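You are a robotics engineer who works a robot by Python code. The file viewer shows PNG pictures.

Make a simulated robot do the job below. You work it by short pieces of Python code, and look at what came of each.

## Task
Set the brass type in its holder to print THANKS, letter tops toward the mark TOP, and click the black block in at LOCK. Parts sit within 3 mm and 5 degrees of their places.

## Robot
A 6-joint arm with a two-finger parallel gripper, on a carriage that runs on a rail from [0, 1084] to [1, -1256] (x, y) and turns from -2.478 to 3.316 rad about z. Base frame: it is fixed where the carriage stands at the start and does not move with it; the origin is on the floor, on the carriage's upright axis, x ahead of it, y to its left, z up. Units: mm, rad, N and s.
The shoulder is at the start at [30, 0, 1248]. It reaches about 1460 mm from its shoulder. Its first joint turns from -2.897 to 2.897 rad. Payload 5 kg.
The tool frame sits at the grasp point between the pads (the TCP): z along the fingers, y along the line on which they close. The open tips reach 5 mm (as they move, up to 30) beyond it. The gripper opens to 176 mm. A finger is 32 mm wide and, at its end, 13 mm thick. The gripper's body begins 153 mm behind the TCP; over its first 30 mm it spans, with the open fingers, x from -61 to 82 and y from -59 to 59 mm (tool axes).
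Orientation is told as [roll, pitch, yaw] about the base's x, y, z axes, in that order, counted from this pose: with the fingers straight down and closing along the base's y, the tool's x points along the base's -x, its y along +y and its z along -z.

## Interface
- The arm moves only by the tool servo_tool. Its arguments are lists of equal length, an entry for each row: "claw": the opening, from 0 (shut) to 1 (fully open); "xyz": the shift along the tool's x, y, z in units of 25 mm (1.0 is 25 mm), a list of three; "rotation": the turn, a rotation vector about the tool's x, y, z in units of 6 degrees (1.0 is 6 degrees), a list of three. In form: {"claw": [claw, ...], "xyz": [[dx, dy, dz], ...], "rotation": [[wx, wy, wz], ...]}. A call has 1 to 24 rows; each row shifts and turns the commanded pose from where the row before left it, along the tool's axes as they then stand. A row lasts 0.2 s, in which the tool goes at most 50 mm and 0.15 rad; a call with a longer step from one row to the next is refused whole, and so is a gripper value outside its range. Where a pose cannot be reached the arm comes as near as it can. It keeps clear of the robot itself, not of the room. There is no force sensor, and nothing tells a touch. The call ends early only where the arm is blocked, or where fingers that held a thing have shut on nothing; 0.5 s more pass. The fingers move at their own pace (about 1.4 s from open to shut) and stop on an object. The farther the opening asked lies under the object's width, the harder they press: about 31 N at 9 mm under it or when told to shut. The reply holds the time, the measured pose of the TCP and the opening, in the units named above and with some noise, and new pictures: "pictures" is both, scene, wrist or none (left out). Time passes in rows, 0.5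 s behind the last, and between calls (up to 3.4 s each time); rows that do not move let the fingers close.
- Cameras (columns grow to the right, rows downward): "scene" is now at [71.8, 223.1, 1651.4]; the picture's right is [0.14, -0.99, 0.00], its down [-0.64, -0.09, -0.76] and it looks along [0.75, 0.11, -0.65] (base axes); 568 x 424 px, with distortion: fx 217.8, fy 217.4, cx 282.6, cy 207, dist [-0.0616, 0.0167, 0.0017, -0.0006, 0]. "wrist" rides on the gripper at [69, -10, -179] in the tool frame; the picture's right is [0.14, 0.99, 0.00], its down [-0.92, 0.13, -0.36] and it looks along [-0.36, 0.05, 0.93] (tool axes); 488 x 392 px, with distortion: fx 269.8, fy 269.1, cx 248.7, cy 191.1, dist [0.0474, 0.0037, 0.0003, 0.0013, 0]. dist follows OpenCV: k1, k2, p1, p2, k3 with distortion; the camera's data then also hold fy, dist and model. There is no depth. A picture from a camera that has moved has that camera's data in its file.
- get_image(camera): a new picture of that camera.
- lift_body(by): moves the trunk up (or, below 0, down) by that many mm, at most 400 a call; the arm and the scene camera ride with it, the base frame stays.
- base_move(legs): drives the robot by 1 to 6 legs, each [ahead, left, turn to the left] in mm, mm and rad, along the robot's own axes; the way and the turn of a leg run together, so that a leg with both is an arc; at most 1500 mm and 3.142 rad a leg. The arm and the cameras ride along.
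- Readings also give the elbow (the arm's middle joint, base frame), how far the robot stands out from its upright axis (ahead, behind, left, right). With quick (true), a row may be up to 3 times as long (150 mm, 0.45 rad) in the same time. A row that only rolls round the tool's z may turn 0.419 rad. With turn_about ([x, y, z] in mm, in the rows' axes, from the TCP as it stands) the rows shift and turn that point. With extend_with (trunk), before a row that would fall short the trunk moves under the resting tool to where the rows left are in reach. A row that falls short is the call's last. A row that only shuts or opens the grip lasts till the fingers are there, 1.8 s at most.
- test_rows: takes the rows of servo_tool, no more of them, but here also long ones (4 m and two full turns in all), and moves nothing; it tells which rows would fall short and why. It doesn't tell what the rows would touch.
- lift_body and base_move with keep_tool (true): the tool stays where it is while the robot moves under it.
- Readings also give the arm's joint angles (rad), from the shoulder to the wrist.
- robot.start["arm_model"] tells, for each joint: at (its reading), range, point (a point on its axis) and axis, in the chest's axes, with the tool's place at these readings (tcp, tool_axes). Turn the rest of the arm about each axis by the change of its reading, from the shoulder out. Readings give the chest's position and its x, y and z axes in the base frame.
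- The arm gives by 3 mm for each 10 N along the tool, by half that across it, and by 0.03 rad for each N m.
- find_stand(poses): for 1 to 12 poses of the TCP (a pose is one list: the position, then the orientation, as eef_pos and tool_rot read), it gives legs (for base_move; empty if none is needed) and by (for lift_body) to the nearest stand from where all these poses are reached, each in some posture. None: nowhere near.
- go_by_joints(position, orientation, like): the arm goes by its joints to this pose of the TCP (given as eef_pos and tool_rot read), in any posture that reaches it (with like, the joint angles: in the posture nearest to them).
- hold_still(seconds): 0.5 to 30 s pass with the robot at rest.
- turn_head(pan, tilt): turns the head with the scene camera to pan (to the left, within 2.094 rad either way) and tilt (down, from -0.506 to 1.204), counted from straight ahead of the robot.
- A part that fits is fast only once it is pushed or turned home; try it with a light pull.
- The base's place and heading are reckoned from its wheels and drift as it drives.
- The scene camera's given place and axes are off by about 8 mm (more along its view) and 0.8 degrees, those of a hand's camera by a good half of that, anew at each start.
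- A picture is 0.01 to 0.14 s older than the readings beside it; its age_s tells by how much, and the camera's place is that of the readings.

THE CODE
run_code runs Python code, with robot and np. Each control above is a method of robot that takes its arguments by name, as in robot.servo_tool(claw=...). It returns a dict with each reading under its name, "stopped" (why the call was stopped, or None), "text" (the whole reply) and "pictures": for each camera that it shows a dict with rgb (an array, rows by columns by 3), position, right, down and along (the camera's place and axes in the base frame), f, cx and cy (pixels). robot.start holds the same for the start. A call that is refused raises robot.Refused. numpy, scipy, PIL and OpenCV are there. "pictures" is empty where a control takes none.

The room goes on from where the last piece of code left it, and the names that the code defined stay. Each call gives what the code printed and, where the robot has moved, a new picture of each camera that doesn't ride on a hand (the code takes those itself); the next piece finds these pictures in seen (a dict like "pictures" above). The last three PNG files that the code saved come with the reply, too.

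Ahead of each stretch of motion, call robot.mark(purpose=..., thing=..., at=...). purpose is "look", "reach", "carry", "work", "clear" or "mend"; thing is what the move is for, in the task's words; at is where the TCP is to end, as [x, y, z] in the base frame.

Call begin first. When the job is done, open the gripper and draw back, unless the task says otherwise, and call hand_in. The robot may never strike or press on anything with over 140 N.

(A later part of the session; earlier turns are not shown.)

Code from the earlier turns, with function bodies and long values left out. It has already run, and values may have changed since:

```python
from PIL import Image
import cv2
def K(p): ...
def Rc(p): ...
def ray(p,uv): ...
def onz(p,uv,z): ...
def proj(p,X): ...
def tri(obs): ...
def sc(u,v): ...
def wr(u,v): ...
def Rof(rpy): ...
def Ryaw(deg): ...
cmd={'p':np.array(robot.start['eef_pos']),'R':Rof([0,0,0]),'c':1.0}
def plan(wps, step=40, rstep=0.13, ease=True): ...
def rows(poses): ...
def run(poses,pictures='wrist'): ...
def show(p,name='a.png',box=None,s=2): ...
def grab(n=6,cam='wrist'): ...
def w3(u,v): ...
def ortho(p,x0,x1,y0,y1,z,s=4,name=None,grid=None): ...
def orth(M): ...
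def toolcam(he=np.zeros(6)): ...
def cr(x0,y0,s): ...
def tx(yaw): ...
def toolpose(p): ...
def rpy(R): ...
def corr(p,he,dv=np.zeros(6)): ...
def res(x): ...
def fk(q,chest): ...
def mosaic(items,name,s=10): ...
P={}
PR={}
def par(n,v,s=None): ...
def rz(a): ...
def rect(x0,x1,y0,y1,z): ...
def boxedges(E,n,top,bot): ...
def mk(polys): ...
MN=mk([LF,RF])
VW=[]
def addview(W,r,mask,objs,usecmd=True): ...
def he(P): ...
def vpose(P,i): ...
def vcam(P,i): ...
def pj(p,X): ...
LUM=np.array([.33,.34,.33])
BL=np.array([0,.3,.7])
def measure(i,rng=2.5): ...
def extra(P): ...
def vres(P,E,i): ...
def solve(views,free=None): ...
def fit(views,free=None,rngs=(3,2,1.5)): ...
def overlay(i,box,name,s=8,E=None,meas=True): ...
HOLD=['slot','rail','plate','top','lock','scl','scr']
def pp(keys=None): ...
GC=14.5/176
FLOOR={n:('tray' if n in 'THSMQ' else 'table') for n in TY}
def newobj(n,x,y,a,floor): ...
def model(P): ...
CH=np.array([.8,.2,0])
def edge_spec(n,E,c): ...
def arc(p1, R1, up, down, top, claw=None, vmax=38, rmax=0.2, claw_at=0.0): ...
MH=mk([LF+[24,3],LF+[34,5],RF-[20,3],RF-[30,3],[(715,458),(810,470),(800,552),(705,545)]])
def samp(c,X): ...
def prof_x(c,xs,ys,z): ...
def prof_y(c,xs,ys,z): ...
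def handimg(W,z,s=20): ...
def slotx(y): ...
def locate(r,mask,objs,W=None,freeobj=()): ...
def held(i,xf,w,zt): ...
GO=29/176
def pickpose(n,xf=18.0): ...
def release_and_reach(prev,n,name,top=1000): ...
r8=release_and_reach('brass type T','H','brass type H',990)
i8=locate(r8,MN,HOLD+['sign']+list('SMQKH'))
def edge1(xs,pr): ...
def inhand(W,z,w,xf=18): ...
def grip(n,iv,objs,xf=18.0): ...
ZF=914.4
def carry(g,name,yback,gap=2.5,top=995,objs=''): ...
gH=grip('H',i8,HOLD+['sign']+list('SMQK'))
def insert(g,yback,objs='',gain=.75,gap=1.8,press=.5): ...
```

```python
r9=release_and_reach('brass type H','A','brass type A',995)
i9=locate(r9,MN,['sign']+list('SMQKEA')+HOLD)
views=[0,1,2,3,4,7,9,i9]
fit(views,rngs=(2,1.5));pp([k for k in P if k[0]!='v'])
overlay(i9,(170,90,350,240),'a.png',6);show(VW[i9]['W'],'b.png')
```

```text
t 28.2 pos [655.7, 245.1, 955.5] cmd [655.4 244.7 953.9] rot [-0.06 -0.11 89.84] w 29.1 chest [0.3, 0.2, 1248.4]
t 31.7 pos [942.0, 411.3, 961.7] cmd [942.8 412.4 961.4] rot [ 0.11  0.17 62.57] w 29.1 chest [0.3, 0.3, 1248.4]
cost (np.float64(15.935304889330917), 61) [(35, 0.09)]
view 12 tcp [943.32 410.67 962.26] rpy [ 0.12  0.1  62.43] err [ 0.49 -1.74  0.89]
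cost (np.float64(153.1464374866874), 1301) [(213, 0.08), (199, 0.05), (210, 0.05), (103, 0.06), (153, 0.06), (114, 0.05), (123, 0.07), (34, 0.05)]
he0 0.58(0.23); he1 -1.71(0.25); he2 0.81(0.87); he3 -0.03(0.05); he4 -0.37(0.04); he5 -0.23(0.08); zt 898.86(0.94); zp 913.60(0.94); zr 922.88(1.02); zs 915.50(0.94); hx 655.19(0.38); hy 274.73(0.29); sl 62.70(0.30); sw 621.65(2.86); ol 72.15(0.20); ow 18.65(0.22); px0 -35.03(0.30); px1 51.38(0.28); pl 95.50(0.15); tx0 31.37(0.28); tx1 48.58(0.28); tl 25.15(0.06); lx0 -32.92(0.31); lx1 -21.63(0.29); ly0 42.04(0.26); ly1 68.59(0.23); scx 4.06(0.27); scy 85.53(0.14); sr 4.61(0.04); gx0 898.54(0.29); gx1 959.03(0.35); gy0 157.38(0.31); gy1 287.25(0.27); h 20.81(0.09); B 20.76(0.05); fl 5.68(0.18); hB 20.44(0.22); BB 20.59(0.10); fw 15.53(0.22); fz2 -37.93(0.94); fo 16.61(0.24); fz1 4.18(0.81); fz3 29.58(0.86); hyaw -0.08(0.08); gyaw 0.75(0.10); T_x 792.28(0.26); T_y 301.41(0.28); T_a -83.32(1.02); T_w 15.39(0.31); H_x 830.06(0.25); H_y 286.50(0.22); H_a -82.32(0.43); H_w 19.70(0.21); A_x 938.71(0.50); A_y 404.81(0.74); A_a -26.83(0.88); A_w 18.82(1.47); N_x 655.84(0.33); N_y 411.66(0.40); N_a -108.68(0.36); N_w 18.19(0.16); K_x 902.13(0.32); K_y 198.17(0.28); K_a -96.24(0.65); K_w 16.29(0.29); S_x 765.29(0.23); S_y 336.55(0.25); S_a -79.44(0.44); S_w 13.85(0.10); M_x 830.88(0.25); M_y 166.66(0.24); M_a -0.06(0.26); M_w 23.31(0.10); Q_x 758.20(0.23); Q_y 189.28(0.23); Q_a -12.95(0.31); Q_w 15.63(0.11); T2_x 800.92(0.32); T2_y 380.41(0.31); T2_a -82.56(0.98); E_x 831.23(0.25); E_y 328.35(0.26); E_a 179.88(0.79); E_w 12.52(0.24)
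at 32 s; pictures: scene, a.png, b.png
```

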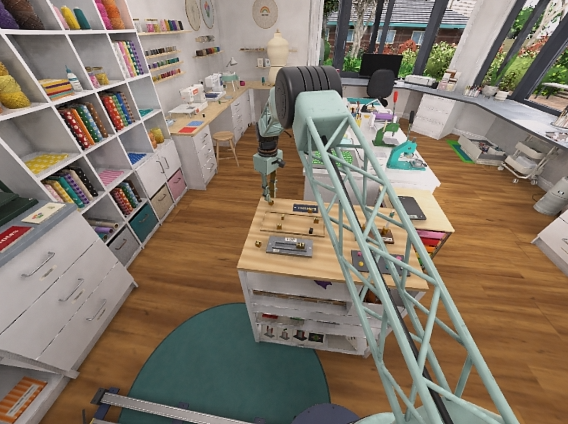

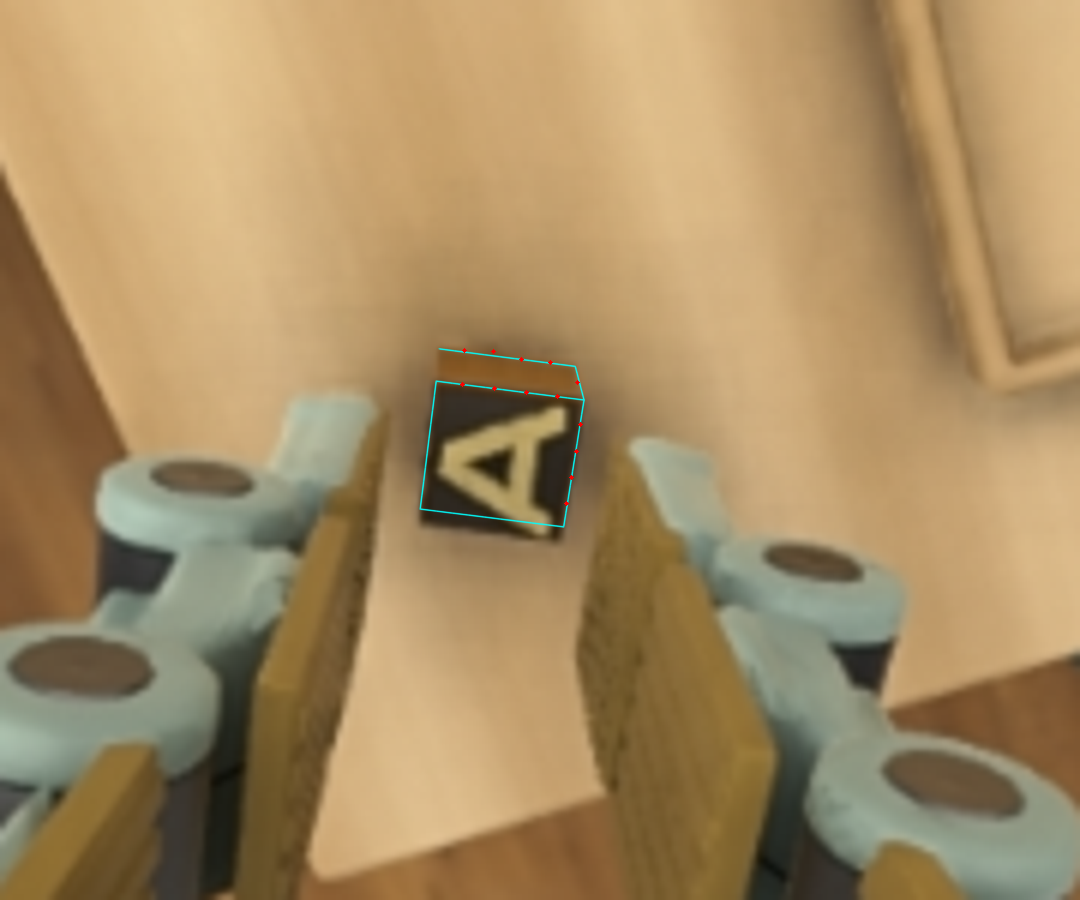

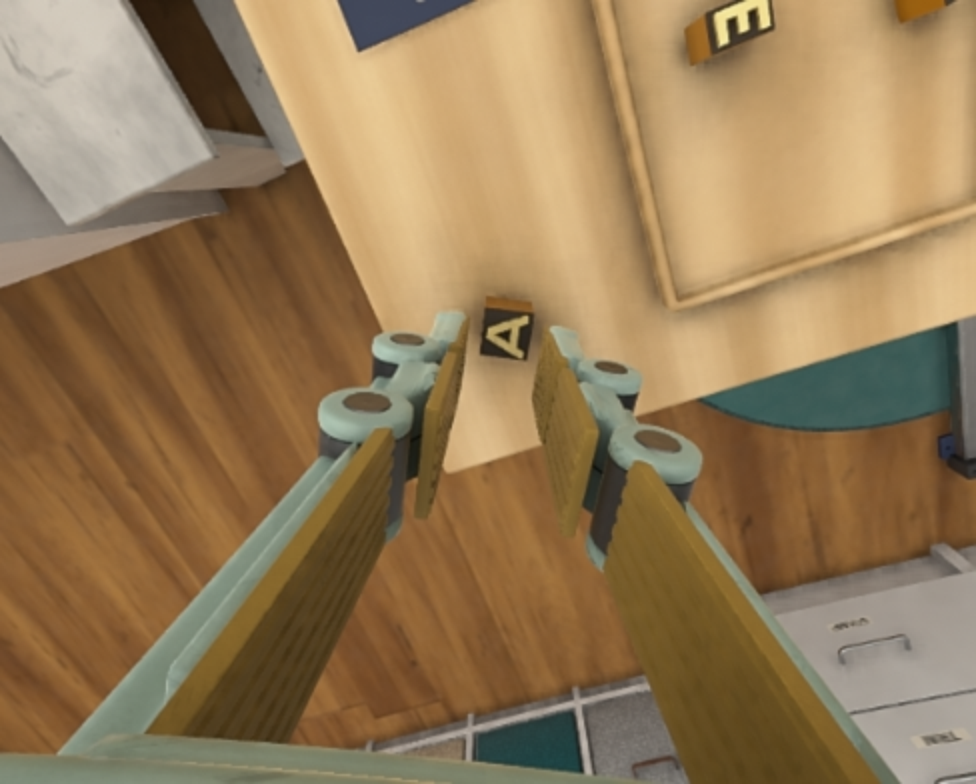

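```python
def setw(n,w):
    # keep the face toward the hand camera where it is
    d=-(w-P[n+'_w'])/2*tx(np.degrees(P[n+'_a'])+90);P[n+'_x']+=d[0];P[n+'_y']+=d[1];par(n+'_w',w,.25)
setw('A',21.1)
def objimg(i,n,s=10,dz=0):
    c=vcam(P,i);z=P['zt']+(P['fl'] if FLOOR[n]=='tray' else 0)+P['h']+dz
    X,Y=np.meshgrid(np.arange(15,-15,-1/s),np.arange(15,-15,-1/s),indexing='ij')
    Q=np.stack([X,Y,np.full(X.shape,z)],-1)@rz(P[n+'_a']).T+[P[n+'_x'],P[n+'_y'],0]
    im=samp(c,Q).clip(0,255).astype(np.uint8).copy()
    for x in range(-14,15,2):
        for y in range(-14,15,2): cv2.circle(im,((15-y)*s,(15-x)*s),1 if (x%10==0 and y%10==0) else 0,(255,0,0) if (x and y) else (0,255,255),-1)
    return im
Image.fromarray(np.vstack([np.hstack([objimg(i,n) for i,n in row]) for row in ([(3,'N'),(1,'N'),(7,'K'),(2,'K'),(12,'A')],[(3,'S'),(7,'S'),(7,'H'),(7,'Q'),(9,'Q')])])).save('a.png')
for i in (0,1,2,3,4,9,11):
    c=vcam(P,i);ys=np.arange(334,341,.05);xs=np.linspace(660,665,20) if i in(1,2,3) else np.linspace(647,663,20)
    ys2=np.arange(215,209,-.05)
    print(i,c['position'].round(),round(edge1(ys,prof_y(c,xs,ys,P['zr'])@LUM),2),round(edge1(ys2,prof_y(c,xs,ys2,P['zr'])@LUM),2) if i in (0,4) else '')
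show(VW[3]['W'],'b.png',(100,0,400,100),5)
```

```text
0 [ 771.  101. 1243.] 337.4 211.87
1 [ 729.  280. 1169.] 337.43 
2 [ 729.  280. 1127.] 340.95 
code25:6: RuntimeWarning: invalid value encountered in scalar divide
  w=g[lo:hi+1]-g[j]*.5;return float((w*xs[lo:hi+1]).sum()/w.sum())
3 [ 742.  361. 1125.] nan 
4 [ 667.  160. 1150.] 337.41 211.95
9 [ 665.  177. 1148.] 337.47 
11 [ 666.  175. 1134.] 337.39
at 32 s; pictures: a.png, b.png
```

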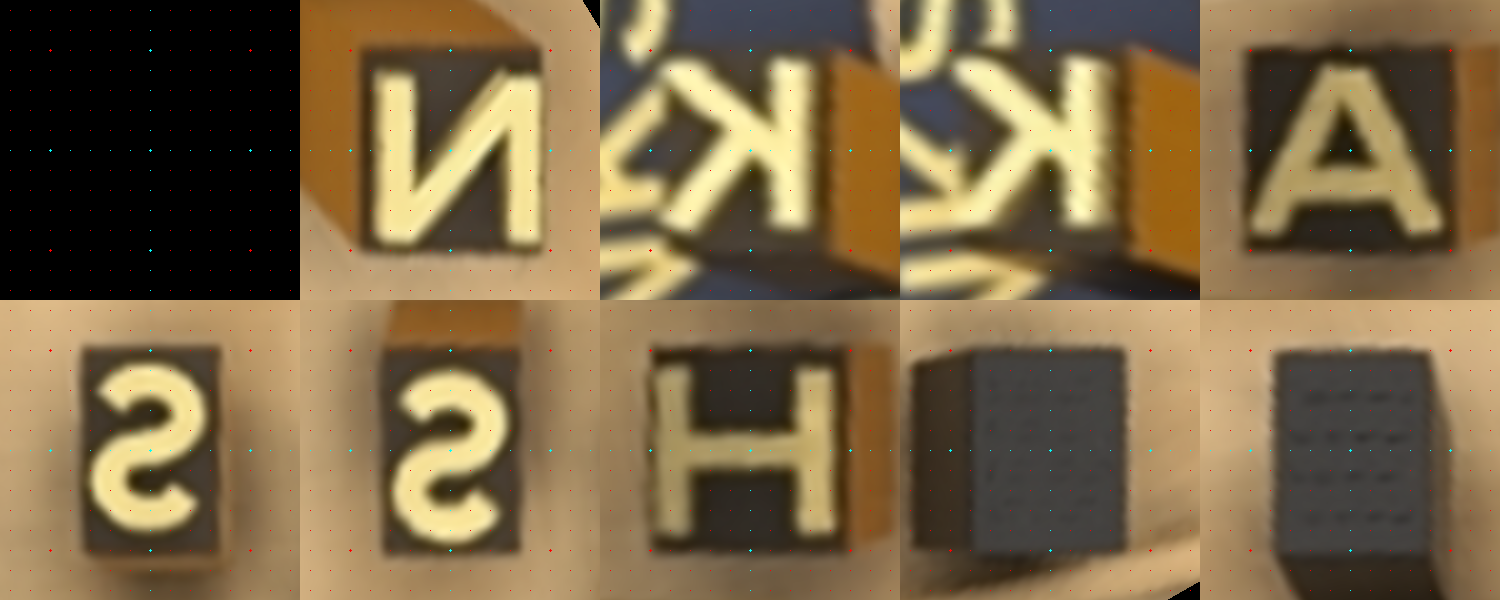

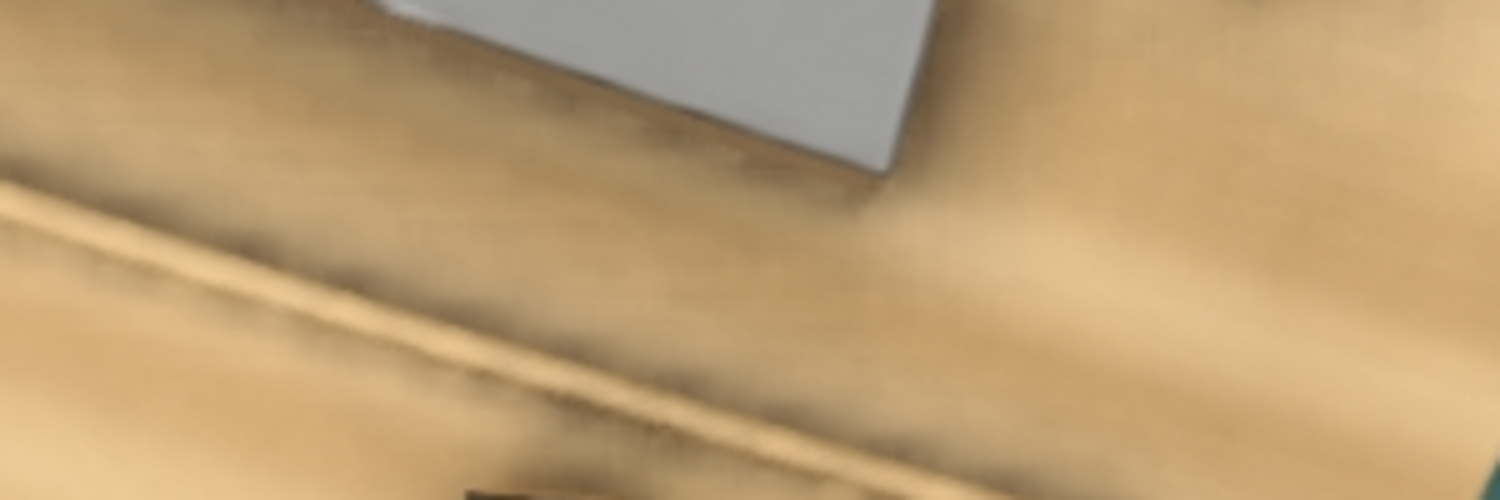

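```python
YF=dict(A=248.4,N=270.0,K=288.55,S=305.2)
ZF=914.7
gA=grip('A',i9,['sign']+list('SE'),xf=18.3)
if gA['ok']: carry(gA,'brass type A',YF['A'],gap=2.2,top=998,objs='NSMQE')
```

```text
t 33.3 pos [942.5, 413.1, 941.8] cmd [942.5 413.9 939.6] rot [ 0.29  0.17 63.03] w 21.3 chest [0.4, 0.2, 1248.4]
cost (np.float64(7.891212562433977), 35) [(9, 0.03)]
view 13 tcp [943.13 412.35 940.76] rpy [ 0.19  0.18 62.96] err [ 0.64 -1.5   1.2 ]
in hand: front 18.31 back -2.97 (w 21.28) y -10.41..10.25 c -0.08  ztop 21.09
t 36.8 pos [655.7, 269.5, 969.7] cmd [655.2 269.3 969.5] rot [ 0.17  0.06 89.61] w 21.3 chest [0.3, 0.1, 1248.4]
cost (np.float64(19.332641589549617), 148) [(122, 0.08)]
view 14 tcp [655.3  268.55 970.7 ] rpy [ 0.19 -0.02 89.65] err [ 0.12 -0.77  1.21]
in hand: front 17.92 back -2.92 (w 20.84) y -10.43..10.24 c -0.10  ztop 21.09
held: dx 0.04 front y 250.25 back y 271.35 bottom z 928.79
at 37 s; pictures: scene, a.png, b.png
```

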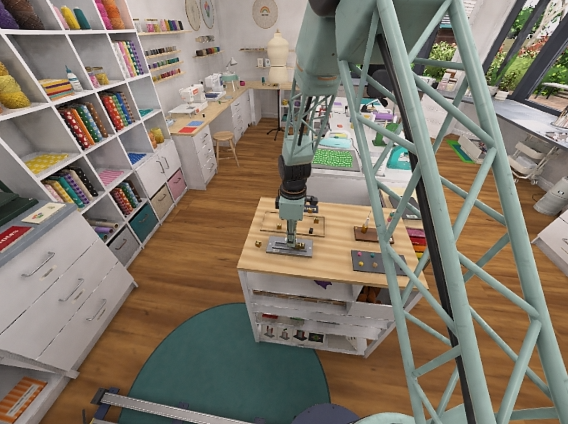

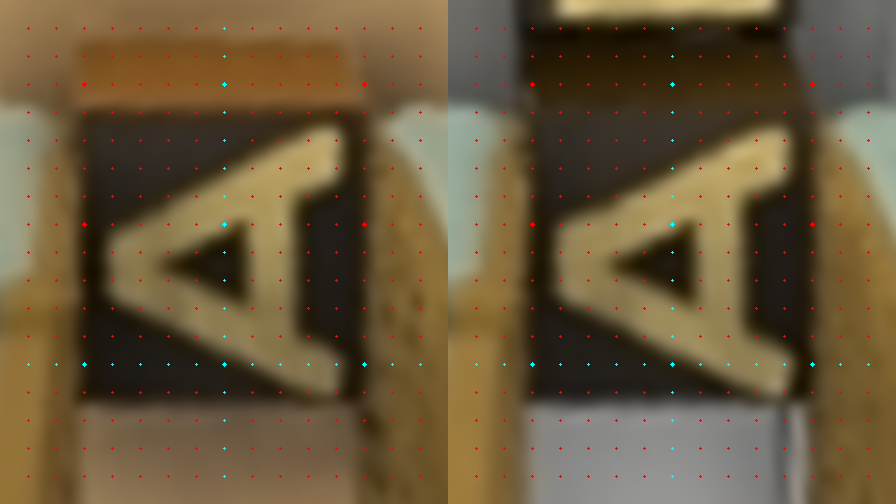

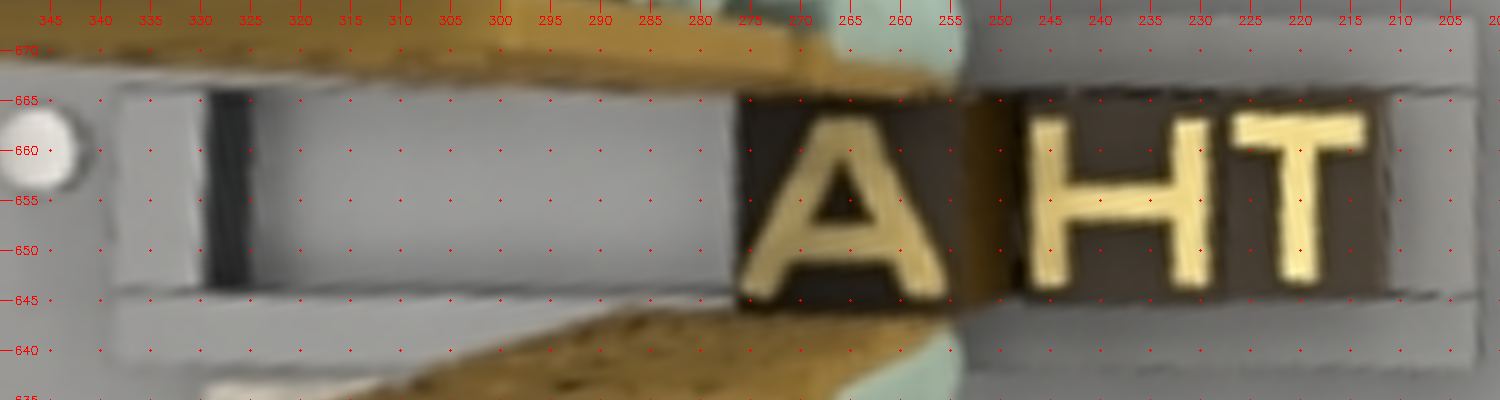

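```python
gA['xf']=18.2
insert(gA,YF['A'],'NSMQE',gap=1.0,press=.35)
```

```text
t 37.8 pos [653.8, 268.3, 963.7] cmd [655.1 268.5 961. ] rot [ 0.    0.17 89.73] w 21.3 chest [0.3, 0.2, 1248.4]
cost (np.float64(25.700346383047666), 149) [(123, 0.08)]
view 15 tcp [654.92 268.02 963.07] rpy [-0.09 -0.   89.68] err [-0.22 -0.45  2.11]
held: dx -0.12 front y 249.82 back y 270.92 bottom z 921.17
t 38.4 pos [655.2, 265.8, 956.7] cmd [655.2 266.7 954.2] rot [ 0.11  0.17 89.73] w 21.3 chest [0.3, 0.2, 1248.4]
cost (np.float64(21.910455276732772), 153) [(127, 0.08)]
view 16 tcp [655.28 266.34 957.14] rpy [ 0.2  -0.02 89.65] err [ 0.07 -0.36  2.95]
held: dx 0.02 front y 248.16 back y 269.26 bottom z 915.24
at 38 s; pictures: scene, a.png, b.png
```

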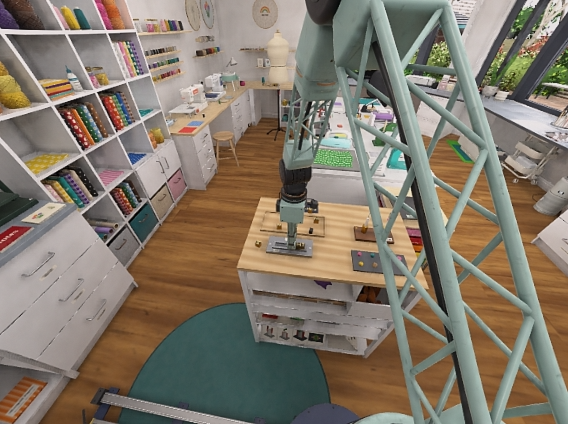

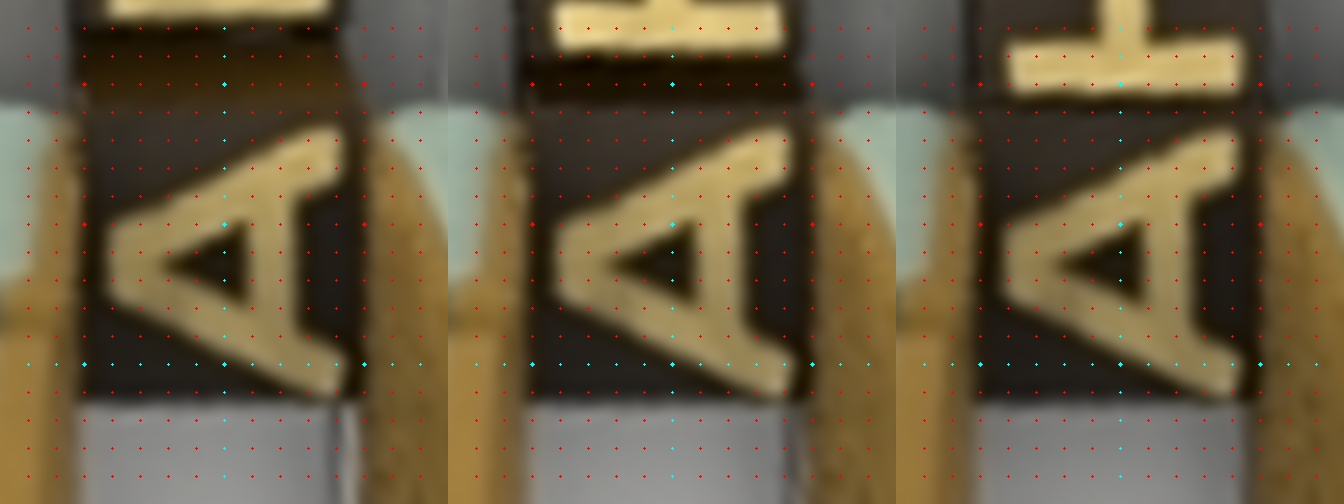

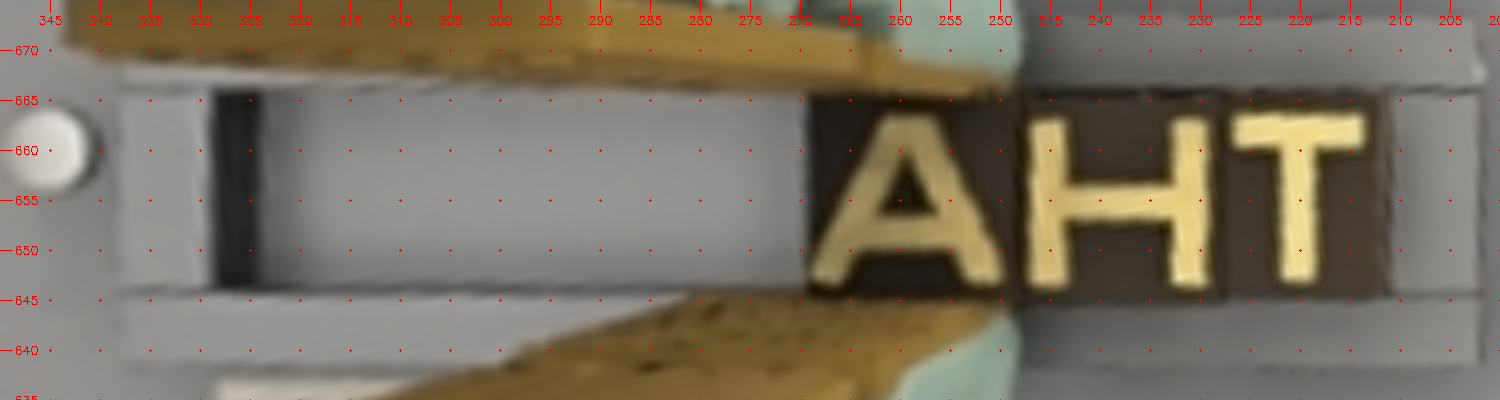

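```python
P['N_a']+=np.pi;PR['N_a']=(P['N_a'],.1)
p,R=pickpose('N');print(robot.test_rows(**rows(arc(p+[0,0,22],R,16,2,992)))['text'])
r10=release_and_reach('brass type A','N','brass type N',992)
i10=locate(r10,MN,HOLD+list('SMQEN'))
overlay(i10,(170,90,350,240),'a.png',6);show(VW[i10]['W'],'b.png')
```

```text
every row is in reach
t 39.2 pos [655.2, 265.8, 956.6] cmd [655.2 266.7 954.2] rot [ 0.06  0.17 89.67] w 29.1 chest [0.4, 0.2, 1248.4]
t 42.0 pos [647.1, 413.1, 961.0] cmd [647.4 414.5 961.6] rot [  0.11  -0.23 161.12] w 29.1 chest [0.5, 0.3, 1248.3]
cost (np.float64(39.42546291179476), 146) [(120, 0.1)]
view 17 tcp [648.91 414.13 961.  ] rpy [  0.12  -0.3  161.18] err [ 1.51 -0.38 -0.56]
at 42 s; pictures: scene, a.png, b.png
```

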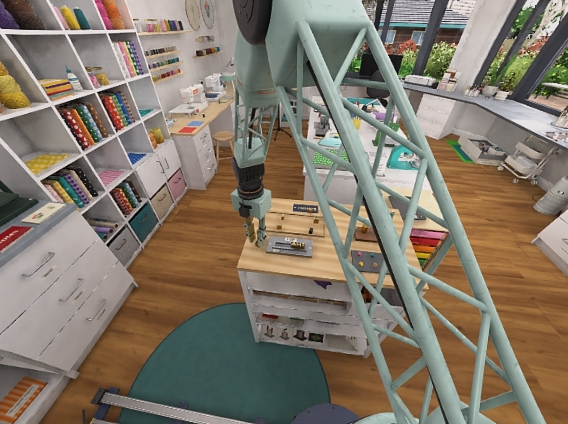

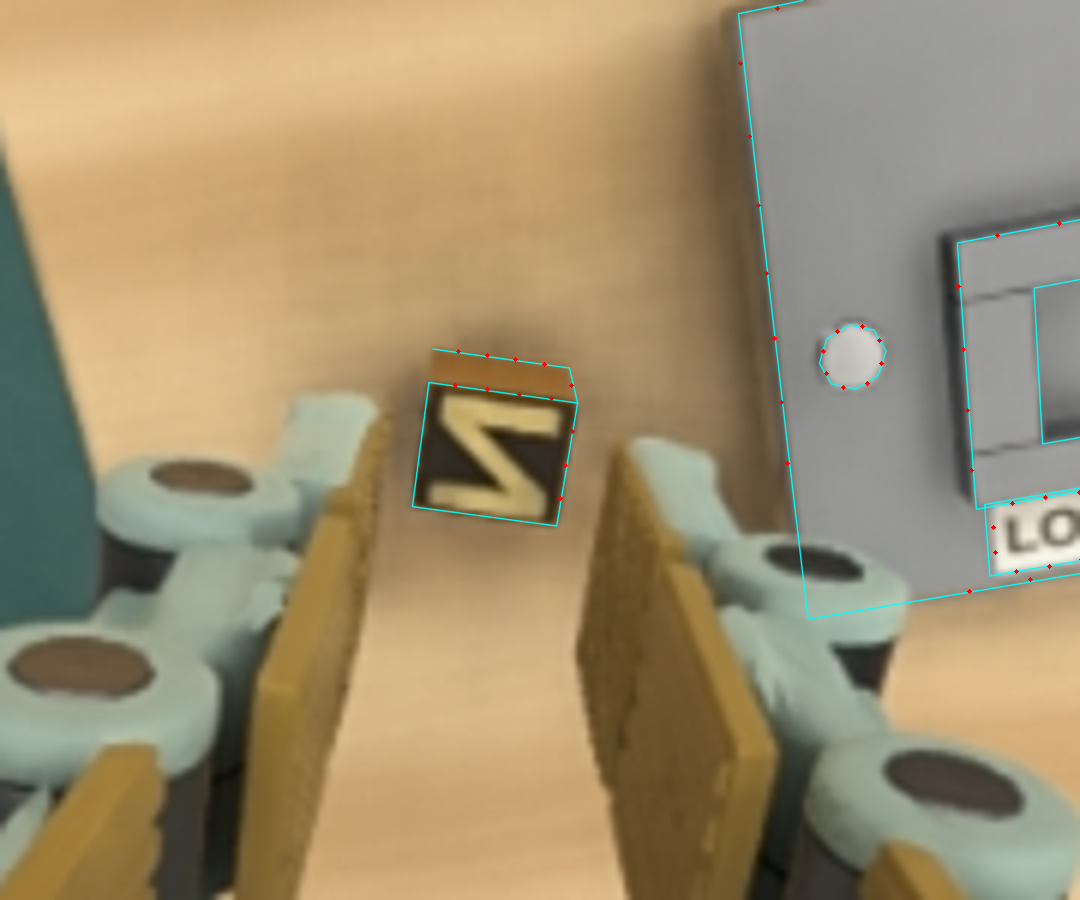

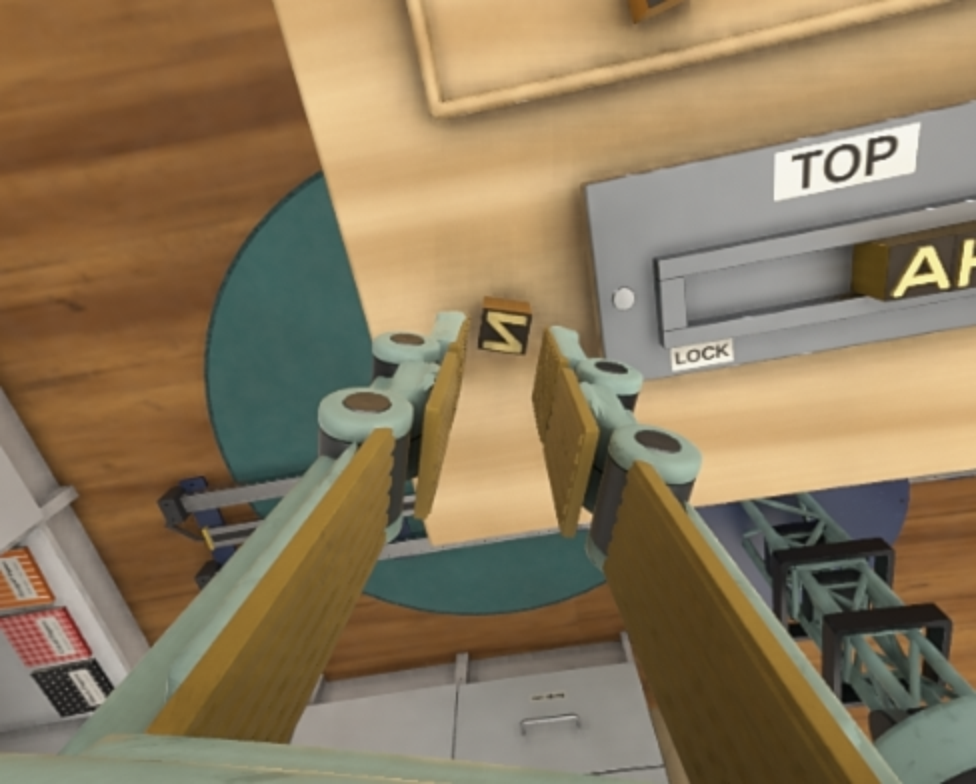

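```python
gN=grip('N',i10,HOLD+list('SE'),xf=18.3)
if gN['ok']: carry(gN,'brass type N',YF['N'],gap=2.0,top=992,objs='SMQE')
```

```text
t 43.5 pos [645.5, 413.3, 939.7] cmd [646.1 414.9 939.6] rot [ -0.17   0.17 161.17] w 21.2 chest [0.5, 0.2, 1248.4]
cost (np.float64(48.104977696264896), 134) [(108, 0.12)]
view 18 tcp [646.88 414.6  939.35] rpy [ -0.16   0.06 161.1 ] err [ 0.81 -0.28 -0.2 ]
in hand: front 18.72 back -0.05 (w 18.77) y -10.44..10.32 c -0.06  ztop 19.68
t 46.6 pos [655.2, 291.0, 970.6] cmd [655.2 291.1 968.1] rot [-0.29  0.34 89.84] w 21.2 chest [0.3, 0.1, 1248.4]
cost (np.float64(20.40682594608862), 136) [(110, 0.09)]
view 19 tcp [655.79 290.73 970.05] rpy [-0.18  0.25 89.81] err [ 0.59 -0.4   1.98]
in hand: front 20.37 back 0.39 (w 19.98) y -10.37..10.19 c -0.09  ztop 19.68
held: dx 0.80 front y 271.82 back y 290.01 bottom z 929.60
at 47 s; pictures: scene, a.png, b.png
```

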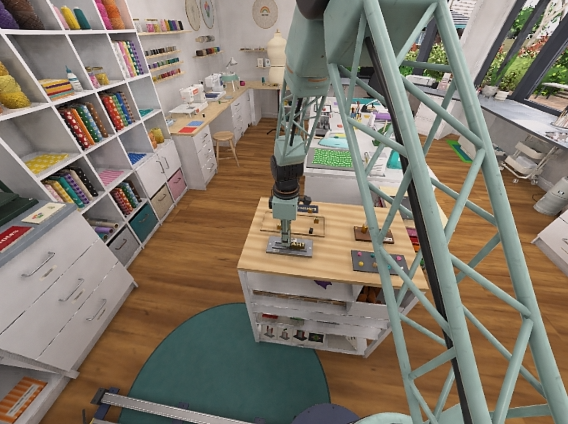

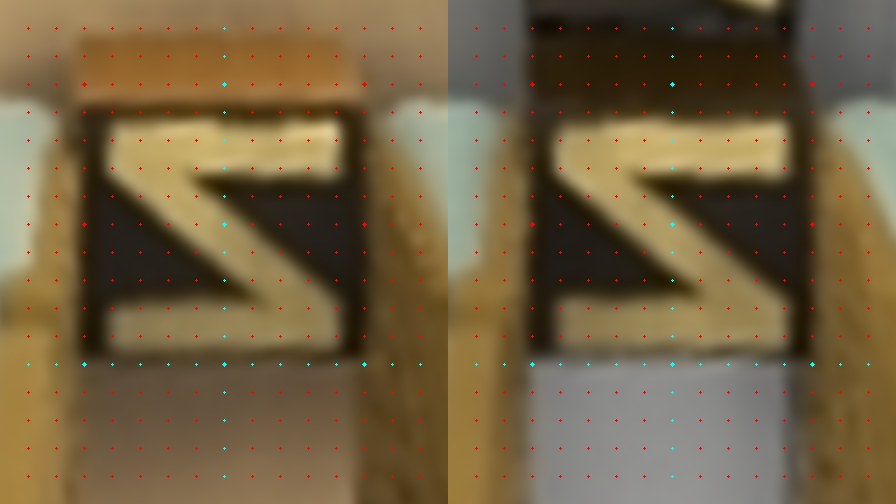

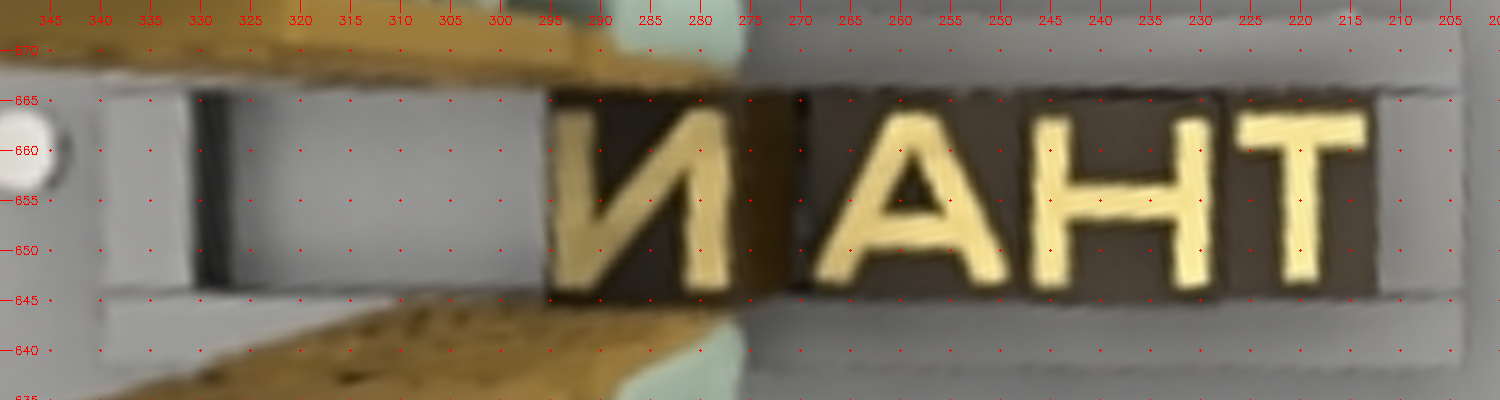

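```python
insert(gN,YF['N'],'SMQE',gain=.9,gap=.8,press=.2)
```

```text
t 47.7 pos [653.8, 288.9, 959.9] cmd [654.5 290.1 958.8] rot [-0.17  0.34 89.84] w 21.2 chest [0.6, 0.3, 1248.3]
cost (np.float64(20.37067327853145), 136) [(110, 0.08)]
view 20 tcp [655.03 289.71 960.1 ] rpy [-0.19  0.24 89.84] err [ 0.53 -0.39  1.34]
held: dx 0.04 front y 270.82 back y 289.00 bottom z 919.64
t 48.5 pos [654.1, 289.5, 956.9] cmd [654.5 289.1 953.5] rot [-0.29 -0.06 90.01] w 21.2 chest [0.3, 0.1, 1248.4]
cost (np.float64(21.10882957191458), 142) [(116, 0.09)]
view 21 tcp [655.25 288.57 956.12] rpy [-0.16 -0.07 89.85] err [ 0.78 -0.52  2.61]
held: dx 0.25 front y 269.90 back y 288.08 bottom z 915.61
at 48 s; pictures: scene, a.png, b.png
```

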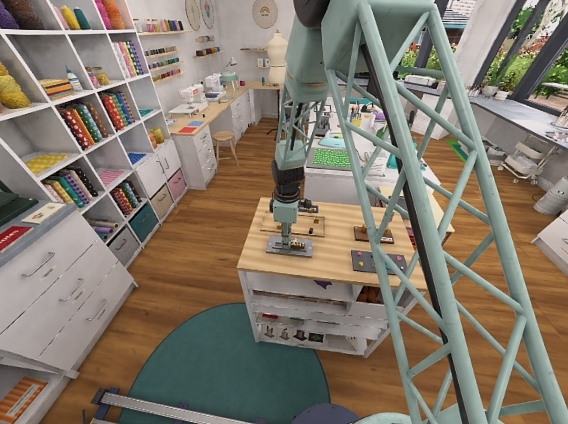

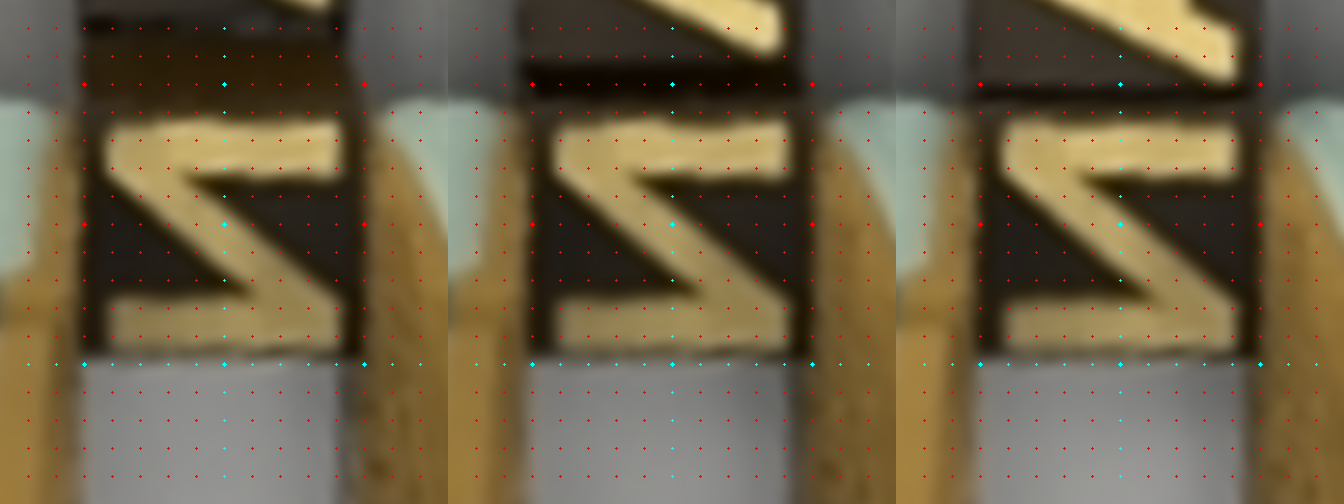

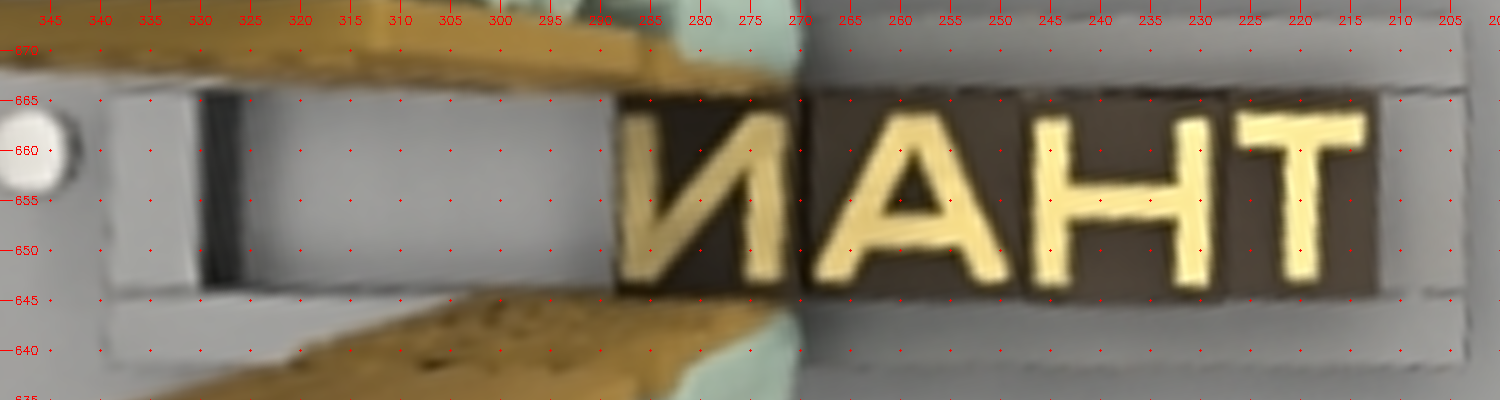

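```python
r11=release_and_reach('brass type N','K','brass type K',992)
i11=locate(r11,MN,HOLD+['sign']+list('SMQEK'))
overlay(i11,(170,90,350,240),'a.png',6)
```

```text
t 49.0 pos [654.3, 289.8, 953.8] cmd [654.5 289.1 953.5] rot [-0.29 -0.06 90.01] w 29.2 chest [0.5, 0.3, 1248.3]
t 52.7 pos [911.2, 197.1, 962.3] cmd [911.9 197.1 961.6] rot [-0.11  0.23 -6.36] w 29.2 chest [0.4, 0.2, 1248.4]
cost (np.float64(25.96775274871228), 83) [(57, 0.1)]
view 22 tcp [910.8  196.53 962.05] rpy [-0.09  0.18 -6.44] err [-1.12 -0.57  0.49]
at 53 s; pictures: scene, a.png
```

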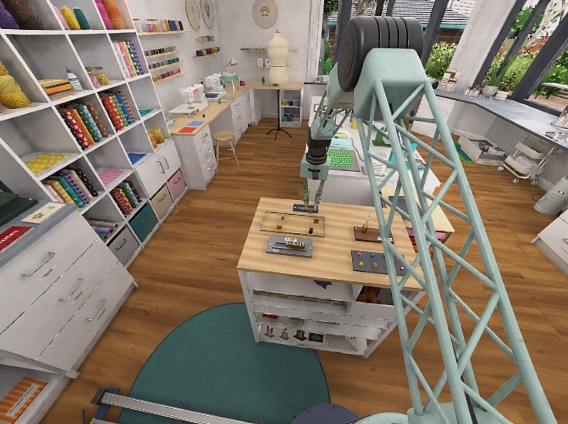

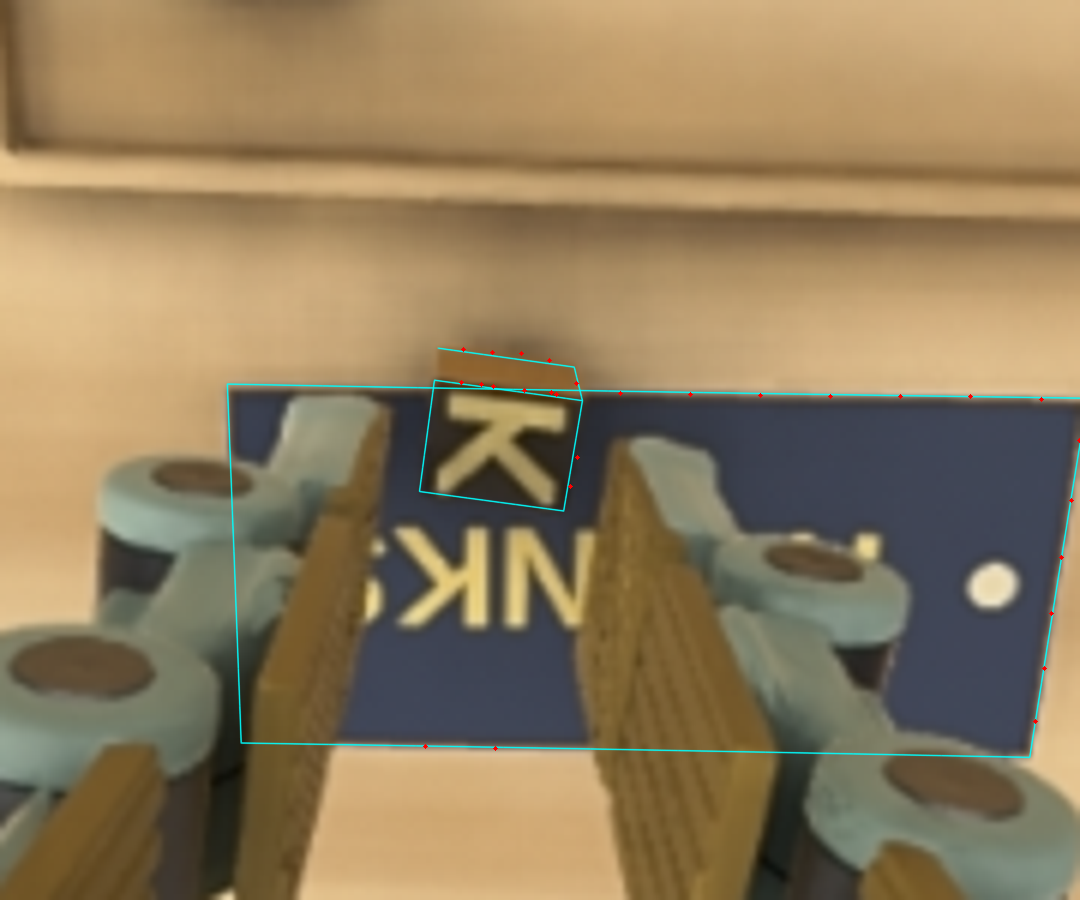

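```python
gK=grip('K',i11,['sign']+list('SMQE'),xf=18.0)
if gK['ok']: carry(gK,'brass type K',YF['K'],gap=2.0,top=1002,objs='SMQE')
```

```text
t 54.0 pos [911.6, 196.4, 940.4] cmd [912.7 197.5 939.6] rot [-0.17  0.06 -6.36] w 21.2 chest [0.6, 0.2, 1248.4]
cost (np.float64(20.874085244985483), 74) [(48, 0.06)]
view 23 tcp [910.59 196.3  939.93] rpy [-0.05 -0.08 -6.38] err [-2.12 -1.2   0.37]
in hand: front 17.43 back 0.26 (w 17.17) y -10.39..10.32 c -0.04  ztop 20.25
t 57.9 pos [654.0, 308.2, 970.7] cmd [655.2 308.4 968.6] rot [-0.23 -0.17 89.67] w 21.2 chest [0.2, 0.2, 1248.4]
cost (np.float64(18.510559878269145), 123) [(97, 0.1)]
view 24 tcp [654.86 308.43 970.12] rpy [-0.05 -0.25 89.72] err [-0.38  0.05  1.47]
in hand: front 17.50 back 0.57 (w 16.93) y -10.39..10.39 c 0.00  ztop 20.25
held: dx -0.27 front y 291.18 back y 307.47 bottom z 929.01
at 58 s; pictures: scene, a.png, b.png
```

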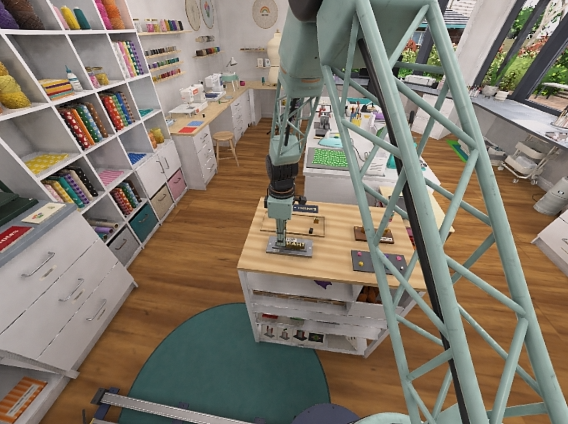

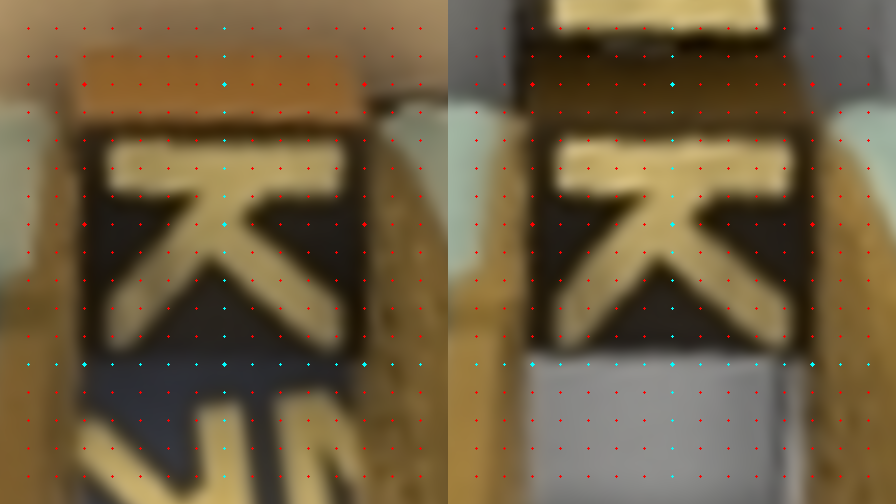

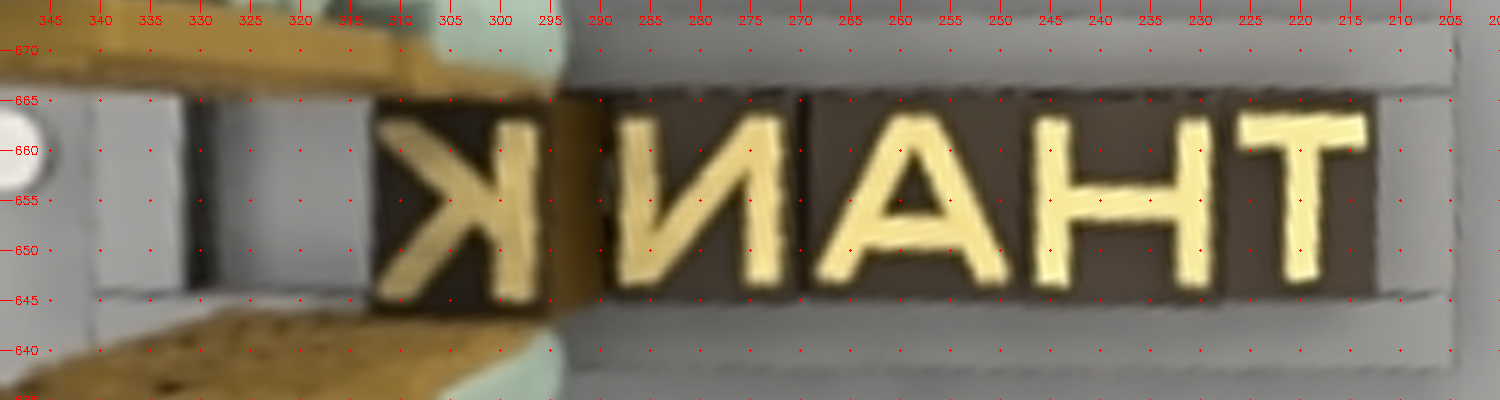

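```python
gK['w']=16.9
insert(gK,288.85,'SMQE',gain=1.0,gap=1.5,press=.4)
```

```text
t 58.8 pos [654.5, 308.2, 961.4] cmd [655.5 307.5 959.9] rot [-0.11 -0.06 89.67] w 21.2 chest [0.4, 0.2, 1248.4]
cost (np.float64(21.166573275678854), 126) [(100, 0.1)]
view 25 tcp [655.17 307.55 962.08] rpy [ 0.02 -0.16 89.66] err [-0.33  0.    2.16]
held: dx -0.02 front y 290.23 back y 307.13 bottom z 920.99
t 59.6 pos [655.3, 305.4, 955.2] cmd [655.5 305.8 953.3] rot [ 0.11 -0.23 89.61] w 21.2 chest [0.3, 0.2, 1248.4]
cost (np.float64(25.347854299910765), 129) [(103, 0.11)]
view 26 tcp [655.44 305.73 955.69] rpy [ 0.01 -0.28 89.63] err [-0.07 -0.03  2.36]
held: dx 0.27 front y 288.50 back y 305.40 bottom z 914.58
at 60 s; pictures: scene, a.png, b.png
```

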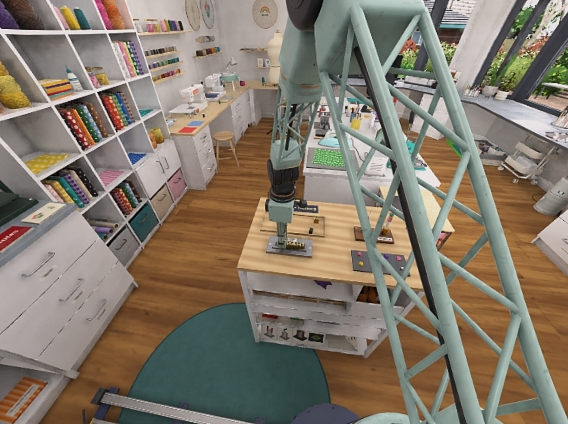

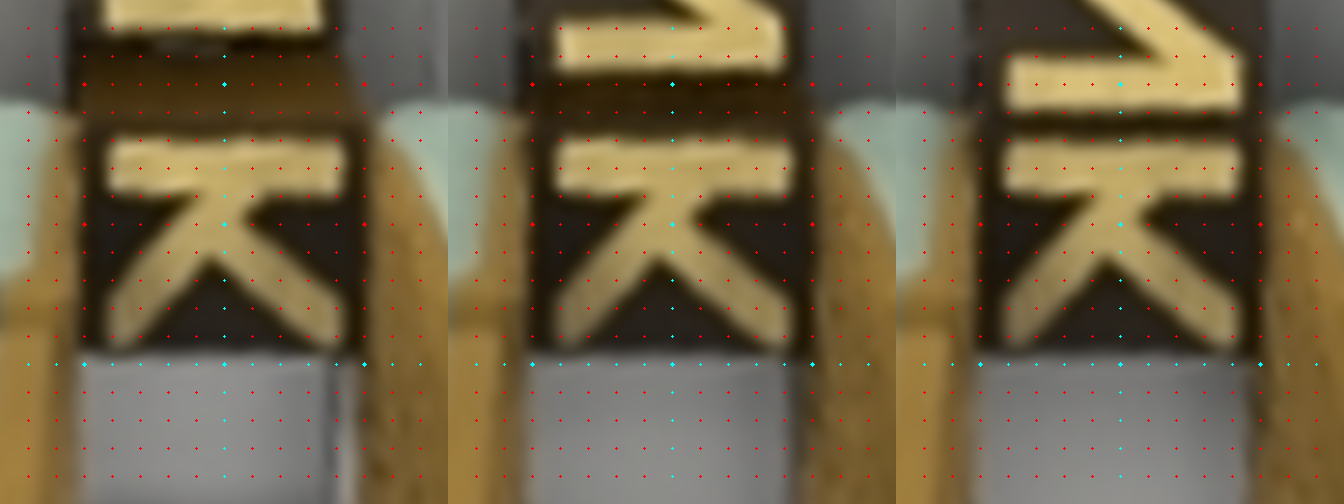

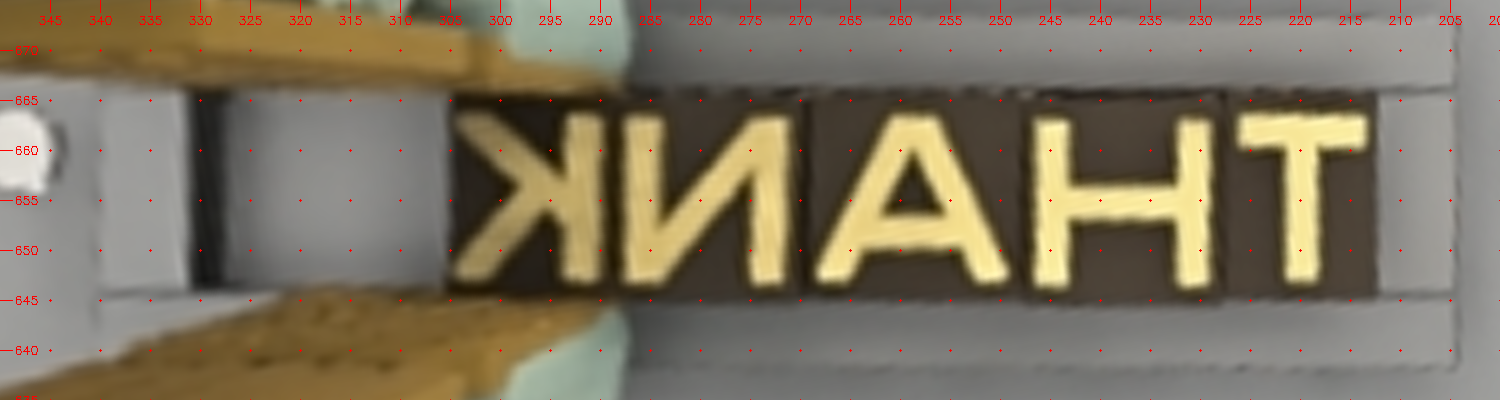

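```python
r12=release_and_reach('brass type K','S','brass type S',990)
i12=locate(r12,MN,HOLD+['sign']+list('SMQE'))
overlay(i12,(60,0,380,240),'a.png',4)
```

```text
t 60.4 pos [655.6, 306.1, 953.7] cmd [655.5 305.8 953.3] rot [ 0.11 -0.17 89.61] w 29.2 chest [0.5, 0.2, 1248.3]
t 63.5 pos [775.2, 338.5, 968.6] cmd [776.2 338.6 967.2] rot [-0.23  0.29 10.2 ] w 29.2 chest [0.4, 0.2, 1248.4]
cost (np.float64(25.498568109987655), 180) [(154, 0.06)]
view 27 tcp [775.97 338.71 969.1 ] rpy [-0.2   0.11 10.41] err [-0.2   0.13  1.86]
at 63 s; pictures: scene, a.png
```

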